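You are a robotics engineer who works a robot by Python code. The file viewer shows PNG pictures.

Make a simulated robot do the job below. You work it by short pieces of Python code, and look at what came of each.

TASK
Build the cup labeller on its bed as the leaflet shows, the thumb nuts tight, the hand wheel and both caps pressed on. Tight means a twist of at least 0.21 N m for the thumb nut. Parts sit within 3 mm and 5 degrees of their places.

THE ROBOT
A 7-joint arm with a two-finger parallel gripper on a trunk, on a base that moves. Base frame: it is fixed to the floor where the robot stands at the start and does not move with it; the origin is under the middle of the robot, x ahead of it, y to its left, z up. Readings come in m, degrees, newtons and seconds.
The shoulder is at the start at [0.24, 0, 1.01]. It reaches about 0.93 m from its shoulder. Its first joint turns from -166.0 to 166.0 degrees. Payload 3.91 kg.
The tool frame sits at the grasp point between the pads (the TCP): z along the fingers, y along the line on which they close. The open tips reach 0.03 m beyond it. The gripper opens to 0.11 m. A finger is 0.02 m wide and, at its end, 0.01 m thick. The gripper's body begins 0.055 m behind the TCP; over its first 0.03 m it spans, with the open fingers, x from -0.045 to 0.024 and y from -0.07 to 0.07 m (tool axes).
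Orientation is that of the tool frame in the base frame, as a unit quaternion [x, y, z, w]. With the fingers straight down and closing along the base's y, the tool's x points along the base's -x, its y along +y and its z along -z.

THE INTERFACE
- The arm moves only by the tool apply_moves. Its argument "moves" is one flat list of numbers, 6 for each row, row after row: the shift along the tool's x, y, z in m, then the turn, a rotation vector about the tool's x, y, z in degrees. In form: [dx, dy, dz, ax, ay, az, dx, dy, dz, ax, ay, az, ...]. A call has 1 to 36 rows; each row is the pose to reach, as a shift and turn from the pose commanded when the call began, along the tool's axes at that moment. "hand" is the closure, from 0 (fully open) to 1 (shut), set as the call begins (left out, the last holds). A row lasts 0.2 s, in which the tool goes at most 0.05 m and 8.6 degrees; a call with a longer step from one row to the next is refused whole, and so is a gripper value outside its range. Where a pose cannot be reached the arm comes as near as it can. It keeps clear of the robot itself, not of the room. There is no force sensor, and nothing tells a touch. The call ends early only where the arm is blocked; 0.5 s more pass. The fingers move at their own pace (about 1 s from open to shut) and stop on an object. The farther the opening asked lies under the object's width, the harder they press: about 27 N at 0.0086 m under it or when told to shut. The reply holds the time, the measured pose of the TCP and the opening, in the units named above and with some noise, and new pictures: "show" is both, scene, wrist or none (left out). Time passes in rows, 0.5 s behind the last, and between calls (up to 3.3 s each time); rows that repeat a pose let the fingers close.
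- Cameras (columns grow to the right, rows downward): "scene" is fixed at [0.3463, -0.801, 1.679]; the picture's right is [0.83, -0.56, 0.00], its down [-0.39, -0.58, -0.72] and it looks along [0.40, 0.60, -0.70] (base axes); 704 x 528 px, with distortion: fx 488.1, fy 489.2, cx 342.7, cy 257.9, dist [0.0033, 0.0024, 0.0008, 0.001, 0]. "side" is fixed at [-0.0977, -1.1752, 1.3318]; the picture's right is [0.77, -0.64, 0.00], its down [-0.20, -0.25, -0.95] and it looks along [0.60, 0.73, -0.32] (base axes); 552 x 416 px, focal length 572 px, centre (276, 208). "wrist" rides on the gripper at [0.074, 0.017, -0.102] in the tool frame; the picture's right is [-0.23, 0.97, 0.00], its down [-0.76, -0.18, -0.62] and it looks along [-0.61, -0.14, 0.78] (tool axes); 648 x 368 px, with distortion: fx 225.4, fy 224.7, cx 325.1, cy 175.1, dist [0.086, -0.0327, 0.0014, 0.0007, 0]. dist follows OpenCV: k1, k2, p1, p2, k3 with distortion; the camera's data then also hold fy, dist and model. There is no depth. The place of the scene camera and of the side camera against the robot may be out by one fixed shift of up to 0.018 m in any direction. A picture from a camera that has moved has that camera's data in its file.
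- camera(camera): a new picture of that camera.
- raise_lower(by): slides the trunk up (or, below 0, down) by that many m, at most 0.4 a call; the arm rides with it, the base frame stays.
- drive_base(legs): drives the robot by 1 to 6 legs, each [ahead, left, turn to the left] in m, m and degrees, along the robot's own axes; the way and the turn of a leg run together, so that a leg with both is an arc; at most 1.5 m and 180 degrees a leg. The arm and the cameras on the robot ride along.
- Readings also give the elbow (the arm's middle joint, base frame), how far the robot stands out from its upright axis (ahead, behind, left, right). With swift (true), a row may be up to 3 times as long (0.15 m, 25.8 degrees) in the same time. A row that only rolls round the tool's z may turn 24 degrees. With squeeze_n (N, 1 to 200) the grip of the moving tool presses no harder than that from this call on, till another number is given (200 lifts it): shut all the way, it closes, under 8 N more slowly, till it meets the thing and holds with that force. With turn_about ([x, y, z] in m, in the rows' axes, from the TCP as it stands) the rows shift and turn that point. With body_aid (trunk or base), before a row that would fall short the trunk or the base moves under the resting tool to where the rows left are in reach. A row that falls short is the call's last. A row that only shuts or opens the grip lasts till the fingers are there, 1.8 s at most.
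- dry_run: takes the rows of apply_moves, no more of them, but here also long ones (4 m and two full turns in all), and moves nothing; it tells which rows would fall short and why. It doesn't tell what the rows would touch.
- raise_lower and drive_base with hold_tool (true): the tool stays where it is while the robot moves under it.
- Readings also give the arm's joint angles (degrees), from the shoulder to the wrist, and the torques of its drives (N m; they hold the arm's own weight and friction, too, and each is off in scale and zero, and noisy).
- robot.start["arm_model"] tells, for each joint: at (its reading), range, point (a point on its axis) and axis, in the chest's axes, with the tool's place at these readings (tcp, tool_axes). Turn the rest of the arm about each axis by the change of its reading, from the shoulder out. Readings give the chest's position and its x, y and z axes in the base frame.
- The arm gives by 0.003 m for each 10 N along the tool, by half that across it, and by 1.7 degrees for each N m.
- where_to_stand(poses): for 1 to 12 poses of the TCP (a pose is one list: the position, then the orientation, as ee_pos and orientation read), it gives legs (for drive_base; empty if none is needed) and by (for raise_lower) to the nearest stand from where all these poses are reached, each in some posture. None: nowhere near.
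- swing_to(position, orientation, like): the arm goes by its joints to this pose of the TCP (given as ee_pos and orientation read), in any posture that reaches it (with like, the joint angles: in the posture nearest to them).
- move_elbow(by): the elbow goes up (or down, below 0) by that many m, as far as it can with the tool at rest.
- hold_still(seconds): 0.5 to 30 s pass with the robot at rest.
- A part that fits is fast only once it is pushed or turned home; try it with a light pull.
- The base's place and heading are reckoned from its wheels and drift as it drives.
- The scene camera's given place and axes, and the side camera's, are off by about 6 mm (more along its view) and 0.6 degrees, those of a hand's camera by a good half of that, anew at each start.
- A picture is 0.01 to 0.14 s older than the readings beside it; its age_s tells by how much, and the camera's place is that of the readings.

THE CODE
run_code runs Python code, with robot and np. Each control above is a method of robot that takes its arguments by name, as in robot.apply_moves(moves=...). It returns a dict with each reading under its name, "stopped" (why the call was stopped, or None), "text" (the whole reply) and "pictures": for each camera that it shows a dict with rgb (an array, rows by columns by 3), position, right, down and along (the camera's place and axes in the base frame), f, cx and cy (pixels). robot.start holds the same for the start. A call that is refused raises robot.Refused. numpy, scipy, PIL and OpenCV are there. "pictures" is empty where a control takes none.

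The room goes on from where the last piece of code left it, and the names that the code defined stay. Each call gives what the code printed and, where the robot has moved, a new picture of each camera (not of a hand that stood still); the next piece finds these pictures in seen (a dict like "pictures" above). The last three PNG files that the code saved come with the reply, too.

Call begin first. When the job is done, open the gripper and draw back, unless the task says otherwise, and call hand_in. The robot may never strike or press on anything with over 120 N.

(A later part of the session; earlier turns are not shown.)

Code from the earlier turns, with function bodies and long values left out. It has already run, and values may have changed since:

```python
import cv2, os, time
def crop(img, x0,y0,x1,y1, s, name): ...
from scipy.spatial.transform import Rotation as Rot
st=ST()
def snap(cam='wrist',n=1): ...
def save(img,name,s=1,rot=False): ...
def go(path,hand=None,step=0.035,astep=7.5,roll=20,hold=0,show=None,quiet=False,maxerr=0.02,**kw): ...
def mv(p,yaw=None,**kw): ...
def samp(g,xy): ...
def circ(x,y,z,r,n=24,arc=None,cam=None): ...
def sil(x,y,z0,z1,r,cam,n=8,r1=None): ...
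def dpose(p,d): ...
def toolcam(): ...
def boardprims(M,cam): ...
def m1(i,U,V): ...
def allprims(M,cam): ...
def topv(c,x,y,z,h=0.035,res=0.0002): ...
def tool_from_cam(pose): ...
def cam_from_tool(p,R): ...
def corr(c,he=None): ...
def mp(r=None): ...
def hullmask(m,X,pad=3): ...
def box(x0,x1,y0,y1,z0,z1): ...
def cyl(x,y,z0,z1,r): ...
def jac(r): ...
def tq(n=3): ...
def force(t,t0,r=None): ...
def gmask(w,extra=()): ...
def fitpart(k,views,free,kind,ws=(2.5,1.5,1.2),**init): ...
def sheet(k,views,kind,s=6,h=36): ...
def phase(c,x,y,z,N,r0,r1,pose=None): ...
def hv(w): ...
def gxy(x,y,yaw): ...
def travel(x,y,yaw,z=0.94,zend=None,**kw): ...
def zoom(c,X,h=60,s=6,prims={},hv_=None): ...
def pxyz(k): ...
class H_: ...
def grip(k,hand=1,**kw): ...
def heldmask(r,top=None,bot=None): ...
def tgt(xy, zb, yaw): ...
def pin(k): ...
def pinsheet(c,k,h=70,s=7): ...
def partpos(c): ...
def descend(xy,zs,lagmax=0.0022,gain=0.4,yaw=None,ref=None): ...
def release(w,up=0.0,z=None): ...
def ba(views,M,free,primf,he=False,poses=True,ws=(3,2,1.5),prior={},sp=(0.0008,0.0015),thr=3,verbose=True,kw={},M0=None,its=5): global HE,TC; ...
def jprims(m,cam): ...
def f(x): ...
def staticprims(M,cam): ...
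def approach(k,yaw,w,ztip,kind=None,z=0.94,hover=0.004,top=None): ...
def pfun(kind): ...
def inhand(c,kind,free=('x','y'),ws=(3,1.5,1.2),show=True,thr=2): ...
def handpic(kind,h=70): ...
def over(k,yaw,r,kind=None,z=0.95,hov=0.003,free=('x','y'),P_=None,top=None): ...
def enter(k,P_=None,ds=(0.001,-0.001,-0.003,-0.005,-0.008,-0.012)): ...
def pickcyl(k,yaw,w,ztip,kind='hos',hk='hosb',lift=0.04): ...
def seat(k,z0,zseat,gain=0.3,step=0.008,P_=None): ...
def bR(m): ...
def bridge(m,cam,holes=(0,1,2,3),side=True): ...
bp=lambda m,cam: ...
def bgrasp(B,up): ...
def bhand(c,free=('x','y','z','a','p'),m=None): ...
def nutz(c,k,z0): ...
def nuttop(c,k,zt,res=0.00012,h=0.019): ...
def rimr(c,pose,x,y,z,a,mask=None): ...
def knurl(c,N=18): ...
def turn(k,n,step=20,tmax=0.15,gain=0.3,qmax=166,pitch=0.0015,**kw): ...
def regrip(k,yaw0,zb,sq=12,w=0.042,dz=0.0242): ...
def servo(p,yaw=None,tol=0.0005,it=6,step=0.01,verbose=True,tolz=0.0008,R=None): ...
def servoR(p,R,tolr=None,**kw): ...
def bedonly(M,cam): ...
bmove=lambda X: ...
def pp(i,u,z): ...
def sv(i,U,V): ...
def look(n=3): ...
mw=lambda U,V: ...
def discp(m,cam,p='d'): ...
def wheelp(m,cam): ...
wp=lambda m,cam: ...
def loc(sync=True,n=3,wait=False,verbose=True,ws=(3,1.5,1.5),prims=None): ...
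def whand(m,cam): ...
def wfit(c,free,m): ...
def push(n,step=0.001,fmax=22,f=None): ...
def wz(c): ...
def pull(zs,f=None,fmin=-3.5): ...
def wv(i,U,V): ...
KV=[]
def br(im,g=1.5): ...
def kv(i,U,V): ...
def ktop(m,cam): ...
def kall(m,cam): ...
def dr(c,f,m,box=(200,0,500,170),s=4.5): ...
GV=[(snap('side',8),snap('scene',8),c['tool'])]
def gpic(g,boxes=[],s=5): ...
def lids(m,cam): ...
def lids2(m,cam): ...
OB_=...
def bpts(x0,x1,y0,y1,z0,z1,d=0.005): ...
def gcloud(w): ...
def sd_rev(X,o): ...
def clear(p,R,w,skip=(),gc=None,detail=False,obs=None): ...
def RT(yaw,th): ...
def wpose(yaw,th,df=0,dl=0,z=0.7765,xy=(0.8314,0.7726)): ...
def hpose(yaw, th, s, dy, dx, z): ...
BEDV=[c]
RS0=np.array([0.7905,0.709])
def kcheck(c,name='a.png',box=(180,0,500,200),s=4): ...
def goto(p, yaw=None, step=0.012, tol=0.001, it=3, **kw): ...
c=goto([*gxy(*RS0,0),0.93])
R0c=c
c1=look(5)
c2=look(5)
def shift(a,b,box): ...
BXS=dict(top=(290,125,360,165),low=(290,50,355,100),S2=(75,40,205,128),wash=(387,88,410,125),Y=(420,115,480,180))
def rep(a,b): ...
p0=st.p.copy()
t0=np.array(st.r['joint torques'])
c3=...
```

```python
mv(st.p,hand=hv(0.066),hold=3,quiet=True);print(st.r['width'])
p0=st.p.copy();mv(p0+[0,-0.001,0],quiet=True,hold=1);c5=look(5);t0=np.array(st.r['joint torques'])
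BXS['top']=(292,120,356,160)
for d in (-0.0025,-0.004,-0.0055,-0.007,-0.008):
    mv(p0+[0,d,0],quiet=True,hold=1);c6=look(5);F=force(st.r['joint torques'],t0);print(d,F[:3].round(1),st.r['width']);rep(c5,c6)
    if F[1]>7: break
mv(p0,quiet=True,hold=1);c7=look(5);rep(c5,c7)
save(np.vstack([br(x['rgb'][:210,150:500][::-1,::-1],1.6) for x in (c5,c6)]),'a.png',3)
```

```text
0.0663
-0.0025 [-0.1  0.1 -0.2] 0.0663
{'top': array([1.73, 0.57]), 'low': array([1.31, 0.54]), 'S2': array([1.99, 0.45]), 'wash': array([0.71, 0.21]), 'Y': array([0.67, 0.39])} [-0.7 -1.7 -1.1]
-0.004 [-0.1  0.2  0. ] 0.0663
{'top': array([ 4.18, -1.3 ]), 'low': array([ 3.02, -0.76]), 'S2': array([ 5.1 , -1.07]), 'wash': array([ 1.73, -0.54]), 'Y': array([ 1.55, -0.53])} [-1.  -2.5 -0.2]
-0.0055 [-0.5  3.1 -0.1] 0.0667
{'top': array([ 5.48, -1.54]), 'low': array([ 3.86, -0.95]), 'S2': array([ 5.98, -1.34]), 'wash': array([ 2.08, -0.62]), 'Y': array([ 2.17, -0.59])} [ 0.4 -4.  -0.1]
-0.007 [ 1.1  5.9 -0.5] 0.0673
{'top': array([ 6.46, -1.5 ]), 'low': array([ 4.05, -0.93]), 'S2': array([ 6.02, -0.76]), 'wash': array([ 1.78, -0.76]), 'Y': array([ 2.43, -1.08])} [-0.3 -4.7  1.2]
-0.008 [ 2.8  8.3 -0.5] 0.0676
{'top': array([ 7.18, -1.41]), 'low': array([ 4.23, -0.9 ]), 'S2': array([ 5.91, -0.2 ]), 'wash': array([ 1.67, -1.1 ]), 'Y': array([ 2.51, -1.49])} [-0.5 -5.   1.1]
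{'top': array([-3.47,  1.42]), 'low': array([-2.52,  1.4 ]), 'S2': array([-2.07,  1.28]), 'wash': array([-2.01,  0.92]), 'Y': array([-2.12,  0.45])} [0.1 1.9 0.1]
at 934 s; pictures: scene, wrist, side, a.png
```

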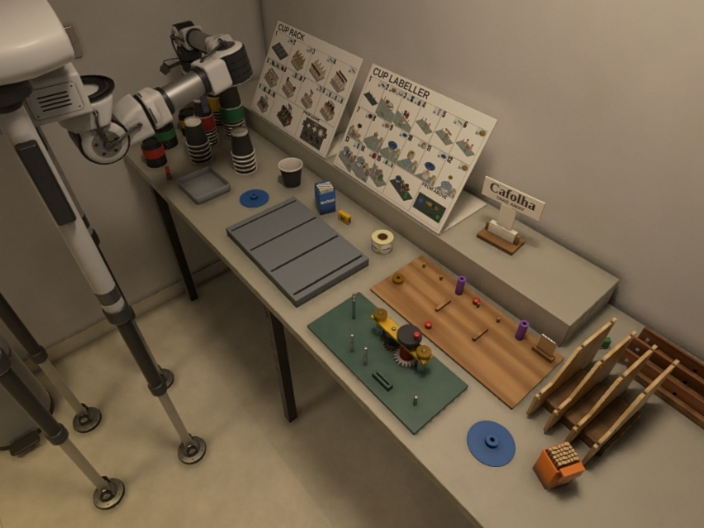

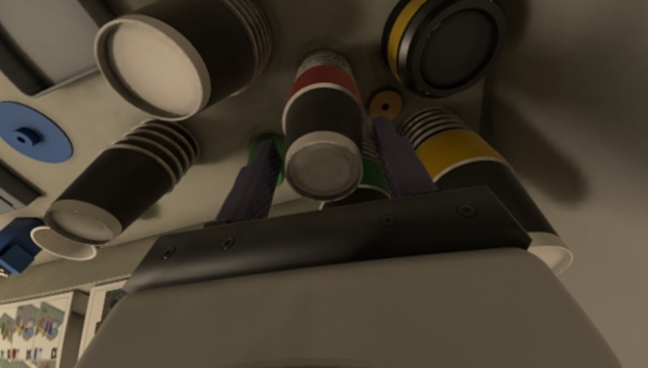

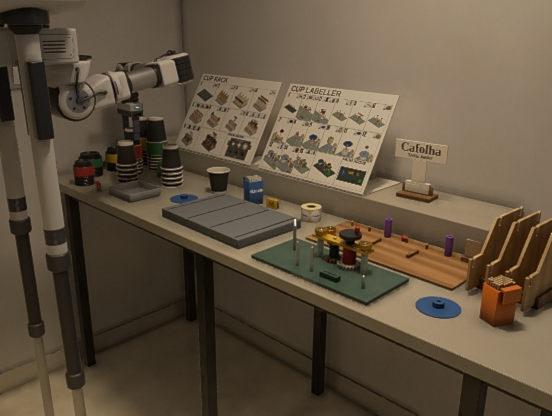

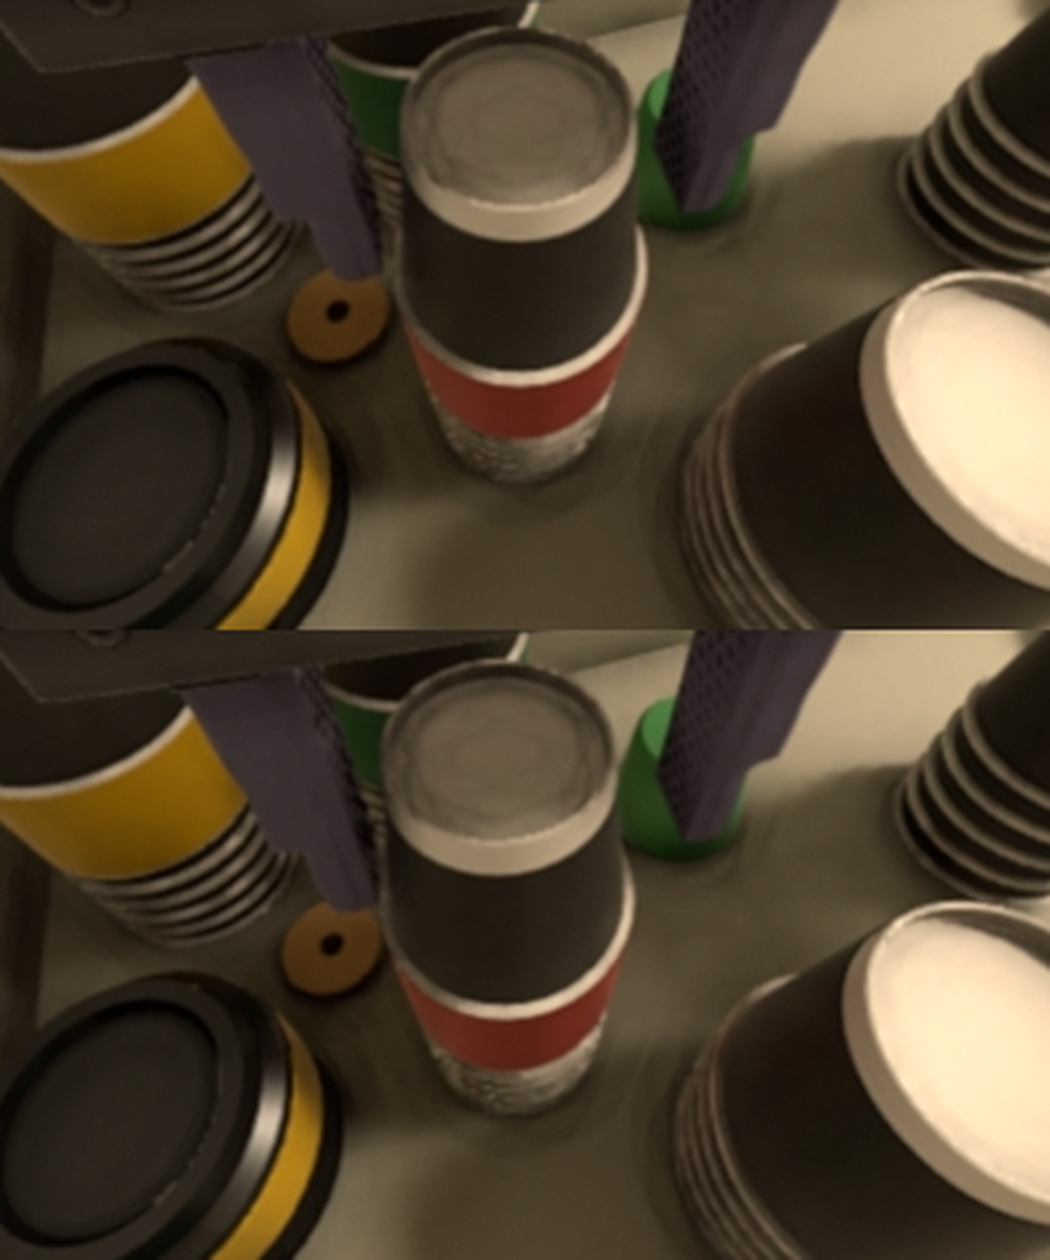

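```python
KV+= [R0c,c5]
mv(st.p,hand=hv(0.085),hold=2,quiet=True,squeeze_n=200);mv([st.p[0],st.p[1],1.04],step=0.015,quiet=True)
OB_.update(Y=(0.882,0.822,0.0365,0.90,0.027,0.964),Gs=(0.893,0.720,0.0405,0.905,0.030,0.978),Rs=(0.7905,0.709,0.0325,0.887,0.023,0.942))
def safe(p,R,w=0.11,n=8,m=0.012,skip=()):
    from scipy.spatial.transform import Slerp
    sl=Slerp([0,1],Rot.from_matrix([st.R,R]));g=gcloud(w);g={'all':np.vstack(list(g.values()))}
    v=min(clear(st.p+(np.array(p)-st.p)*s,sl(s).as_matrix(),w,skip,g) for s in np.linspace(0,1,n+1)[1:]);assert v>m,('clearance',v);return v
for p,y,th in [([0.835,0.77,1.035],0,0),([0.85,0.76,1.035],10,-12),([0.80,0.79,1.03],45,0),([0.78,0.755,1.02],-35,0),([0.76,0.76,1.00],10,0),([0.77,0.78,0.99],60,0)]:
    R=RT(y,th);print(safe(p,R));go((np.array(p),R),hand=0,quiet=True,hold=1);st.yaw=y;st.mask=gmask(st.r['width']);KV.append(look(10))
ims=[br(c['rgb'][:180,170:520][::-1,::-1],1.7) for c in KV[-6:]]
save(np.vstack([np.hstack(ims[i:i+2]) for i in (0,2,4)]),'a.png',2.5);print(len(KV))
```

```text
0.02913257896439521
0.021696480051976975
0.018485310632793003
0.023823193005782617
0.023700000000000054
0.016199999999999992
16
at 950 s; pictures: scene, wrist, side, a.png
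```

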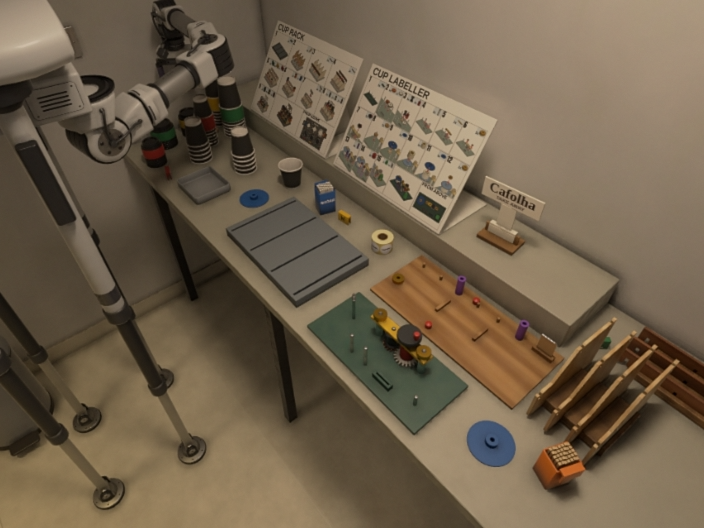

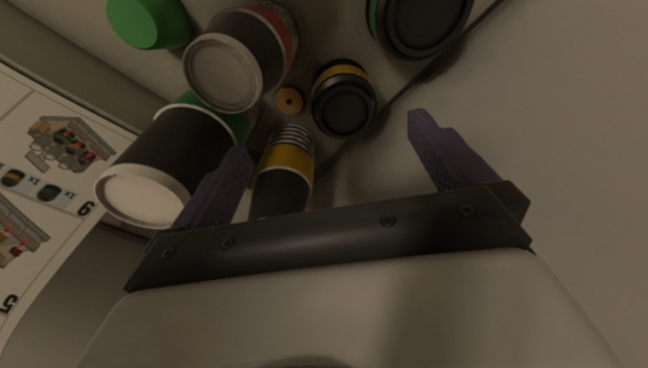

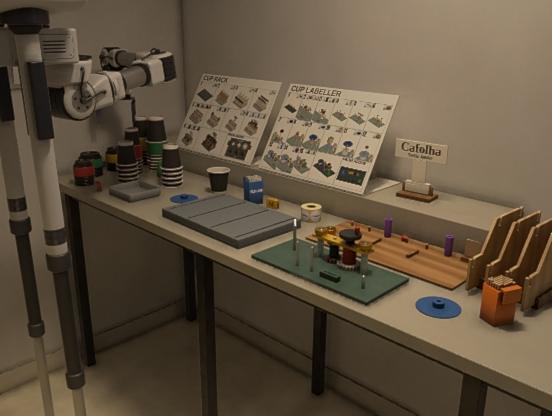

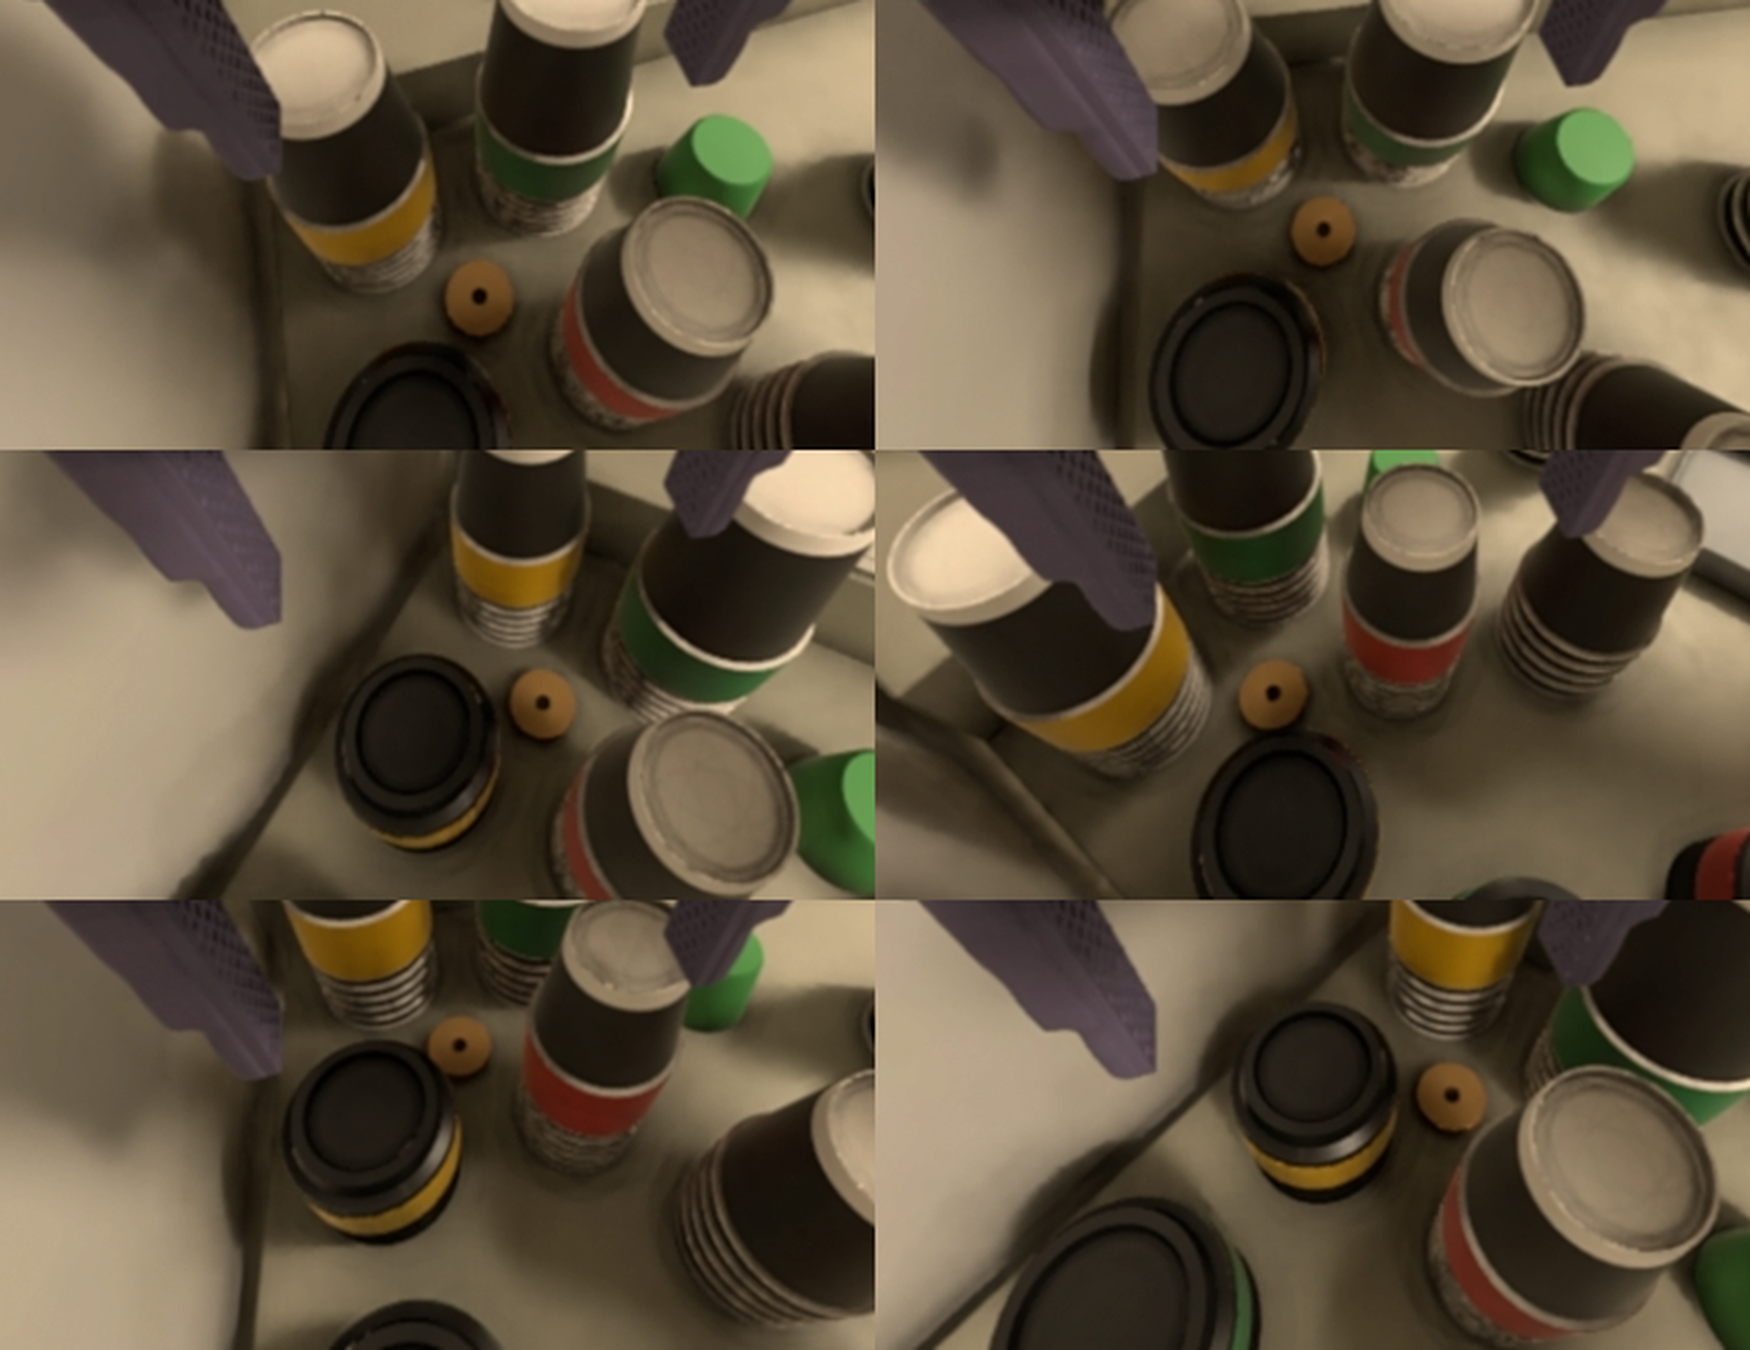

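```python
K2=dict(wax=0.8314,way=0.7726,waz=0.784,war=0.018,wah=0.0043,wab=0.776)
for k,(r,z1,z2,zt,rt) in dict(Y=(0.036,0.84,0.885,0.955,0.026),Gs=(0.040,0.845,0.89,0.967,0.029),Rs=(0.032,0.835,0.88,0.934,0.0232)).items():
    K2.update({k+'x':OB_[k][0],k+'y':OB_[k][1],k+'r':r,k+'1':z1,k+'2':z2,k+'t':zt,k+'u':zt+0.007,k+'rt':rt,k+'b':r})
K2.update(Lyx=0.7701,Lyy=0.8116,Lyr=0.038,Ly1=0.80,Ly2=0.825,Lyt=0.8473,Lyrt=0.037,Lyb=0.038)
def kraw(m,cam):
    o={};x,y=m['wax'],m['way']
    o['wa_o']=circ(x,y,m['waz'],m['war'],20,arc=(85,275),cam=cam);o['wa_n']=circ(x,y,m['waz'],m['war'],12,arc=(-50,50),cam=cam);o['wa_h']=circ(x,y,m['waz'],m['wah'],10)
    for k in ('Y','Gs','Rs'):
        x,y=m[k+'x'],m[k+'y']
        o[k+'_1']=circ(x,y,m[k+'1'],m[k+'r'],16,arc=(-55,55),cam=cam)
        o[k+'_s']=sil(x,y,m[k+'1']+0.005,m[k+'1']+0.03,m[k+'r'],cam,6)
        o[k+'_t']=circ(x,y,m[k+'t'],m[k+'rt']+0.0008,16,arc=(-55,55),cam=cam)
        o[k+'_u']=circ(x,y,m[k+'u'],m[k+'rt'],20,arc=(115,245),cam=cam)
        o[k+'_b']=circ(x,y,0.7765,m[k+'b'],14,arc=(-55,55),cam=cam)
    x,y=m['Lyx'],m['Lyy']
    o['Ly_1']=circ(x,y,m['Ly1'],m['Lyr'],16,arc=(-50,50),cam=cam);o['Ly_2']=circ(x,y,m['Ly2'],m['Lyr'],16,arc=(-50,50),cam=cam)
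    o['Ly_u']=circ(x,y,m['Lyt'],m['Lyrt'],24,arc=(110,250),cam=cam);o['Ly_b']=circ(x,y,0.7765,m['Lyb'],16,arc=(-55,55),cam=cam)
    return o
def visible(X,cam,own):
    s=np.linspace(0.01,0.9,70)[:,None,None];Pn=(X[None]+(cam-X)[None]*s).reshape(-1,3);ok=np.ones(len(X),bool)
    for k,o in OB_.items():
        if k==own: continue
        ok&=(sd_rev(Pn,o).reshape(70,-1)>0.002).all(0)
    if own in OB_: ok&=np.hypot(cam[0]-OB_[own][0],cam[1]-OB_[own][1])>OB_[own][2]*1.5
    return ok
def kfine(m,cam):
    o=kraw(m,cam);v=m.get('_v')
    if v is None: return {k:(a[0][visible(a[0],cam,k.split('_')[0])],a[1][visible(a[0],cam,k.split('_')[0])]) for k,a in o.items()}
    if 'vis' not in v: v['vis']={k:visible(a[0],cam,k.split('_')[0]) for k,a in o.items()}
    return {k:(a[0][v['vis'][k]],a[1][v['vis'][k]]) for k,a in o.items() if v['vis'][k].any()}
save(np.vstack([dr(KV[i],kfine,K2,(230,10,500,180),5) for i in (9,14)]),'a.png')
```

```text
at 950 s; pictures: a.png
```

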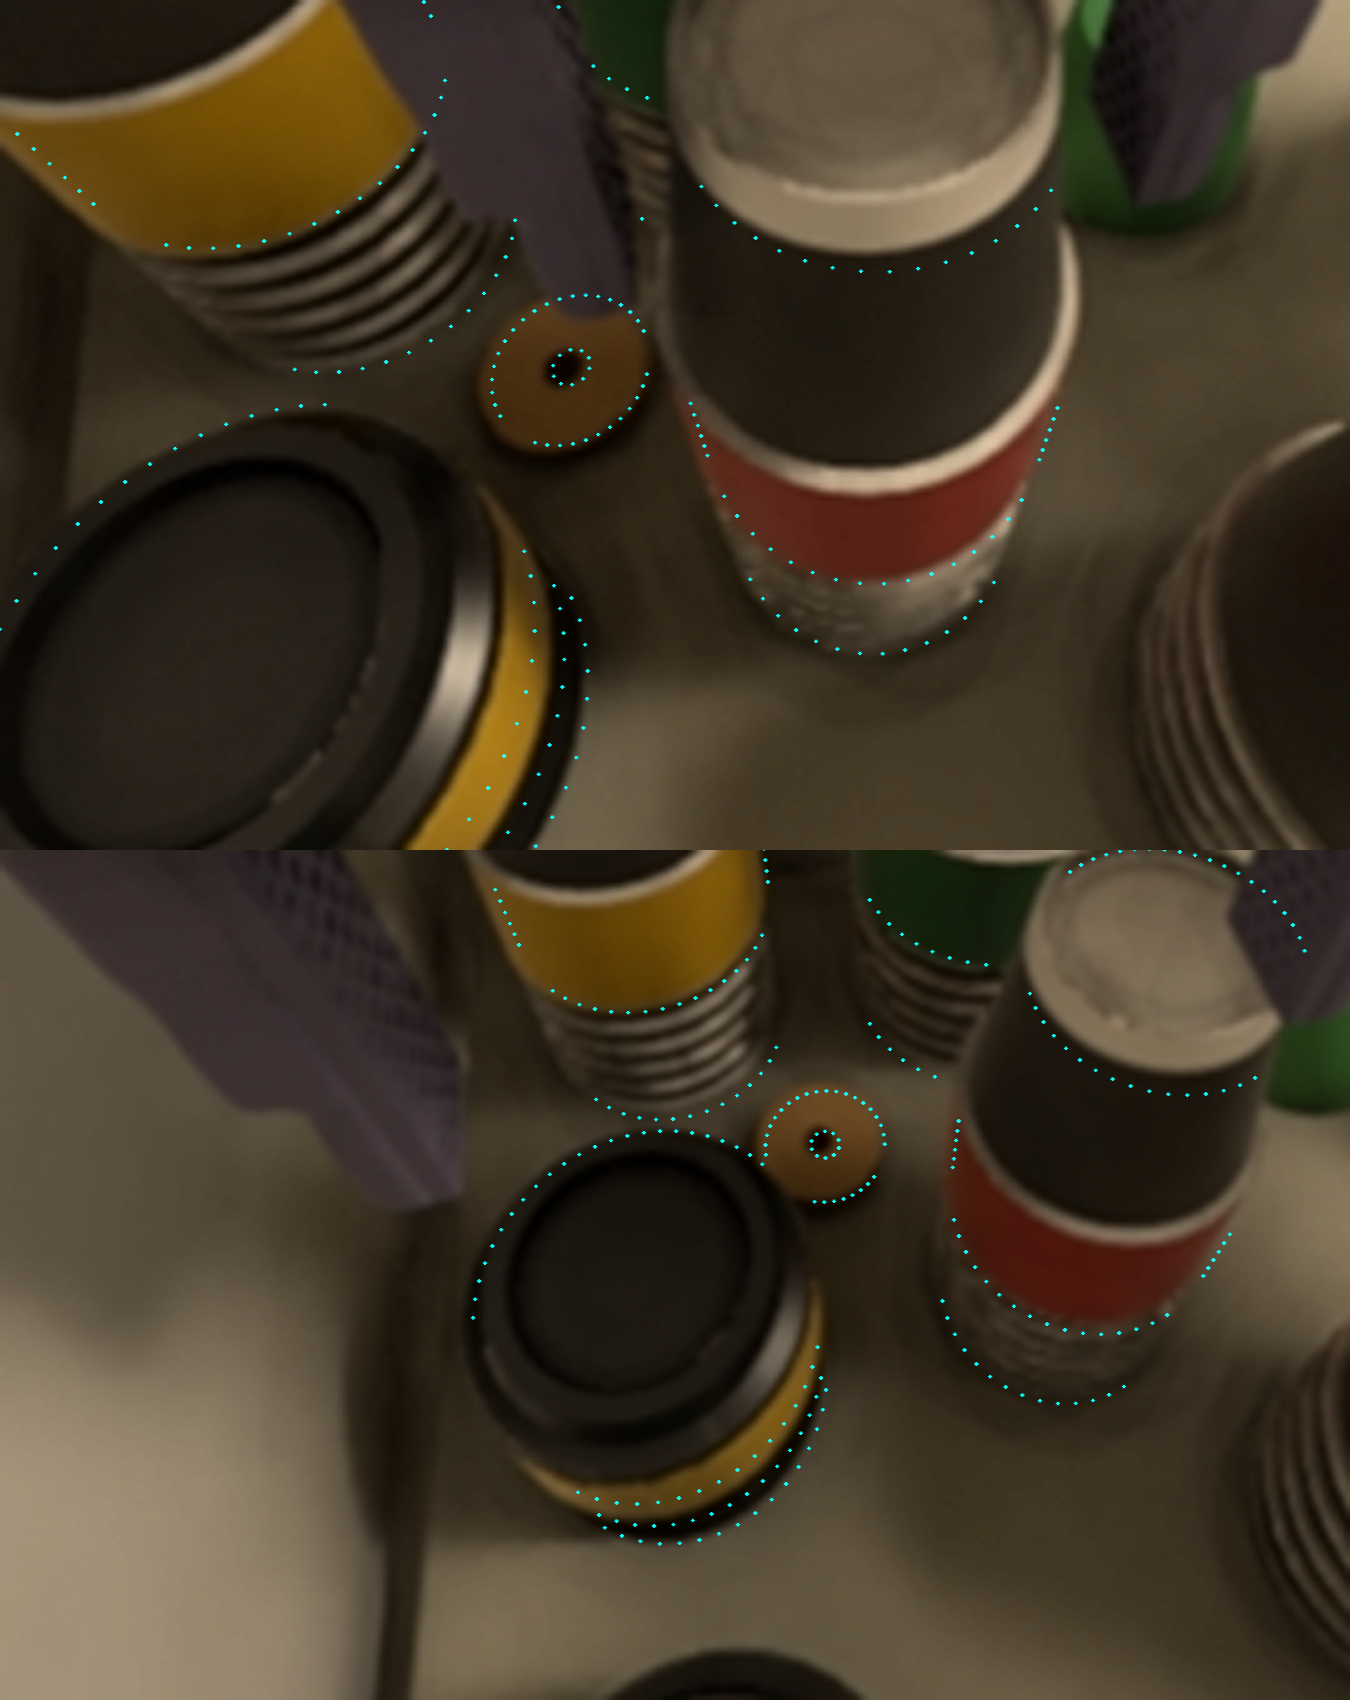

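```python
K2.update(Rst=0.938,Rsu=0.944,Ly1=0.808,Ly2=0.84,Y1=0.838,Yt=0.957,Yu=0.963,Gst=0.969,Gsu=0.976,war=0.019)
fr=[k for k in K2 if k not in('wab','Y2','Gs2','Rs2')]
VS=KV[7:]+KV[1:6]
for c in VS: c.pop('vis',None)
K2=ba(VS,K2,fr,kfine,ws=(3,2.5,2,1.5,1.2),thr=1.5,sp=(0.001,0.002),its=3)
def gap(a,b,ra,rb): return np.hypot(K2[a+'x']-K2[b+'x'],K2[a+'y']-K2[b+'y'])-K2[a+ra]-K2[b+rb]
for a,b in (('Rs','Ly'),('Rs','Gs'),('Y','Ly'),('Y','Gs')): print(a,b,'sleeve %.1f bottom %.1f'%(gap(a,b,'r','r')*1e3,gap(a,b,'b','b')*1e3))
save(np.vstack([dr(KV[i],kfine,K2,(230,10,500,180),5) for i in (9,14)]),'a.png')
save(np.vstack([dr(KV[i],kfine,K2,(200,10,470,180),5) for i in (11,15)]),'b.png')
```

```text
n 3384 med px 0.15 wax=0.8312(0.32) way=0.7734(0.29) waz=0.7841(0.32) war=0.0187(0.03) wah=0.0039(0.04) Yx=0.8832(0.33) Yy=0.8243(0.30) Yr=0.0374(0.06) Y1=0.8388(0.29) Yt=0.9520(0.23) Yu=0.9618(0.22) Yrt=0.0245(0.07) Yb=0.0363(0.14) Gsx=0.8946(0.34) Gsy=0.7205(0.29) Gsr=0.0402(0.07) Gs1=0.8413(0.33) Gst=0.9661(0.25) Gsu=0.9757(0.25) Gsrt=0.0289(0.07) Gsb=0.0396(0.13) Rsx=0.7907(0.29) Rsy=0.7097(0.28) Rsr=0.0322(0.05) Rs1=0.8390(0.35) Rst=0.9374(0.28) Rsu=0.9455(0.25) Rsrt=0.0223(0.05) Rsb=0.0315(0.08) Lyx=0.7702(0.30) Lyy=0.8128(0.30) Lyr=0.0391(0.10) Ly1=0.8069(0.49) Ly2=0.8411(0.42) Lyt=0.8454(0.38) Lyrt=0.0371(0.13) Lyb=0.0392(0.11)
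Rs Ly sleeve 33.9 bottom 34.6
Rs Gs sleeve 32.1 bottom 33.4
Y Ly sleeve 37.1 bottom 38.2
Y Gs sleeve 26.9 bottom 28.6
at 950 s; pictures: a.png, b.png
```

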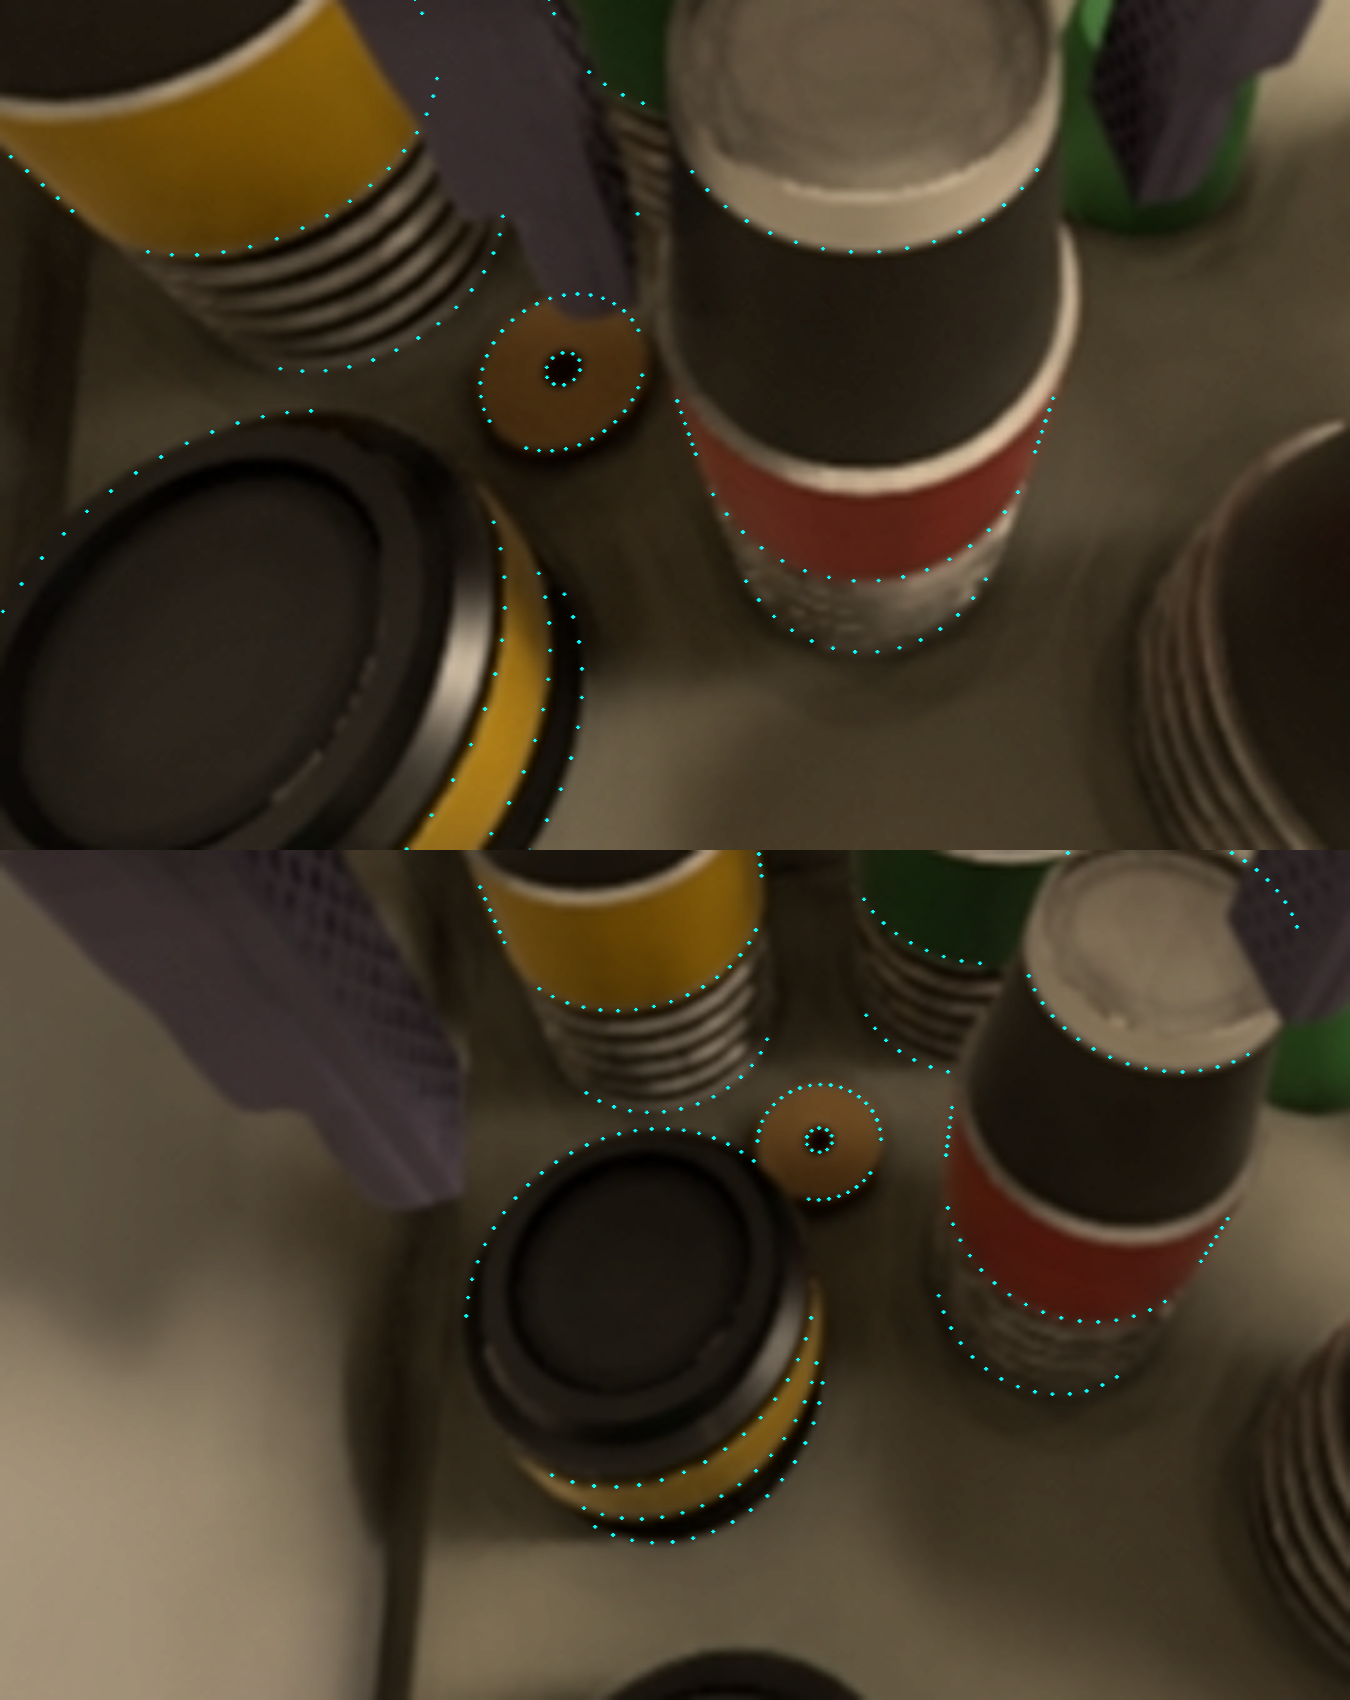

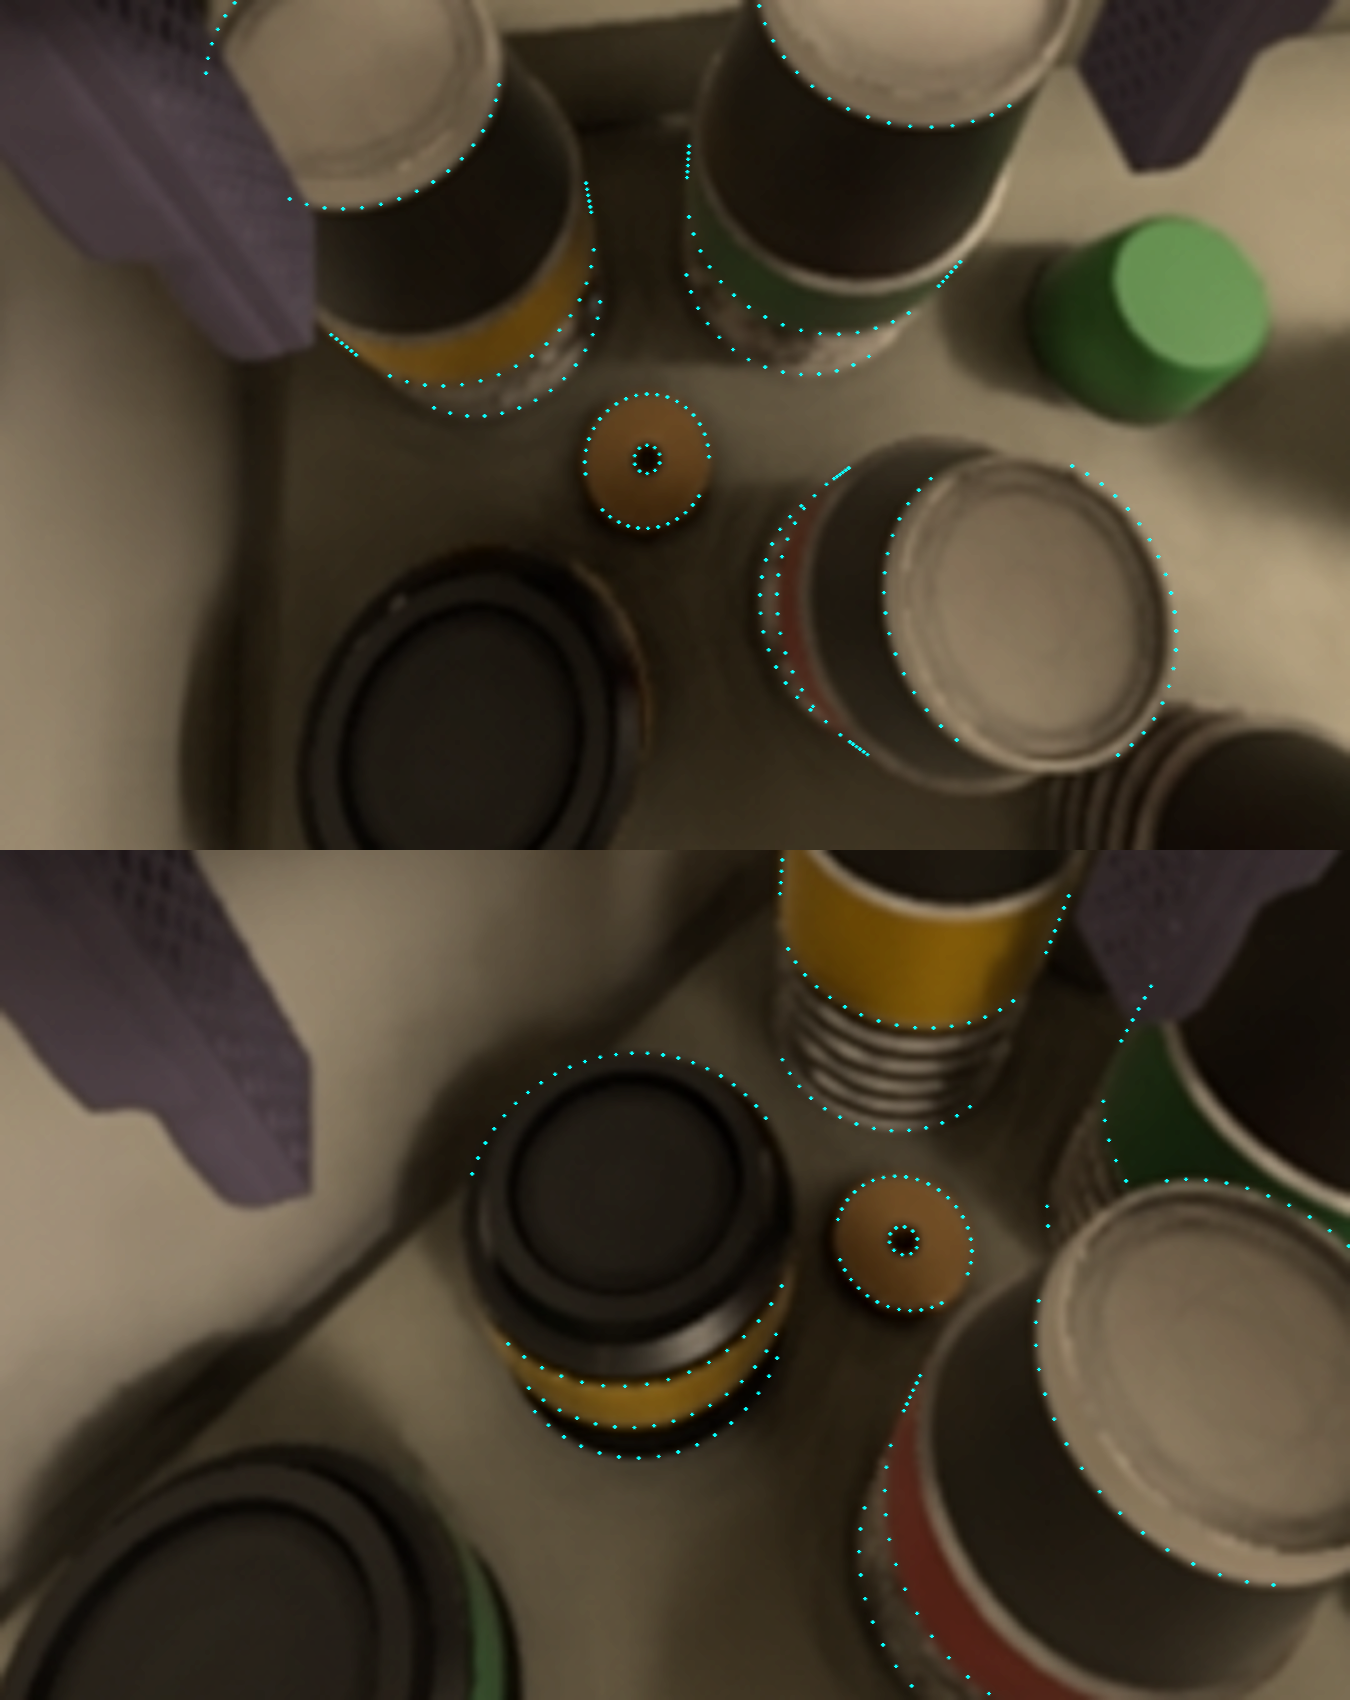

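```python
def lidtop(m,cam): return {'i':circ(m['x'],m['y'],m['z'],m['r'],24,arc=(-70,70),cam=cam)}
def lidtop2(m,cam): return {'i':circ(m['x'],m['y'],m['z'],m['r'],24,arc=(110,250),cam=cam)}
for z0 in (0.852,0.858,0.864):
    lt=ba([KV[i] for i in (9,11,12,13,14,15)],dict(x=K2['Lyx'],y=K2['Lyy'],z=z0,r=0.0255),['z','r'],lidtop2,poses=False,ws=(3,2,1.5),thr=1)
def f3(m,cam): return {'a':circ(K2['Lyx'],K2['Lyy'],lt['z'],lt['r'],30),'b':circ(K2['Lyx'],K2['Lyy'],lt['z'],0.031,40)}
save(np.vstack([br(zoom(KV[i],[0.77,0.8128,0.85],80,7,f3(0,0),55),3) for i in (9,14)]),'b.png')
mv([0.76,0.74,1.08],30,quiet=True);mv([0.70,0.40,1.12],-40,quiet=True);mv([0.62,-0.20,1.10],-122)
c=look(5);GV.append((snap('side',10),snap('scene',10),c['tool']));BEDV.append(c)
BX=[box(-0.024,0.024,-0.062,0.062,-0.097,-0.055),box(-0.045,-0.024,-0.028,0.028,-0.092,-0.058)]
save(gpic(GV[1],[],6),'a.png');save(gpic(GV[1],BX,6),'c.png')
```

```text
n 139 med px 0.09 z=0.8566(0.18) r=0.0259(0.07)
n 139 med px 0.09 z=0.8566(0.18) r=0.0259(0.07)
n 113 med px 0.66 z=0.8680(0.25) r=0.0233(0.09)
t 957.9 p [ 0.6169 -0.1985  1.0992] err mm [-3.1  1.5 -0.8] deg [ 0.1  0.2 -0.1] w 0.11 q [115.7, 103.5, -77.4, 91.3, -75.8, 102.1, -80.0]
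at 958 s; pictures: scene, wrist, side, b.png, a.png, c.png
```

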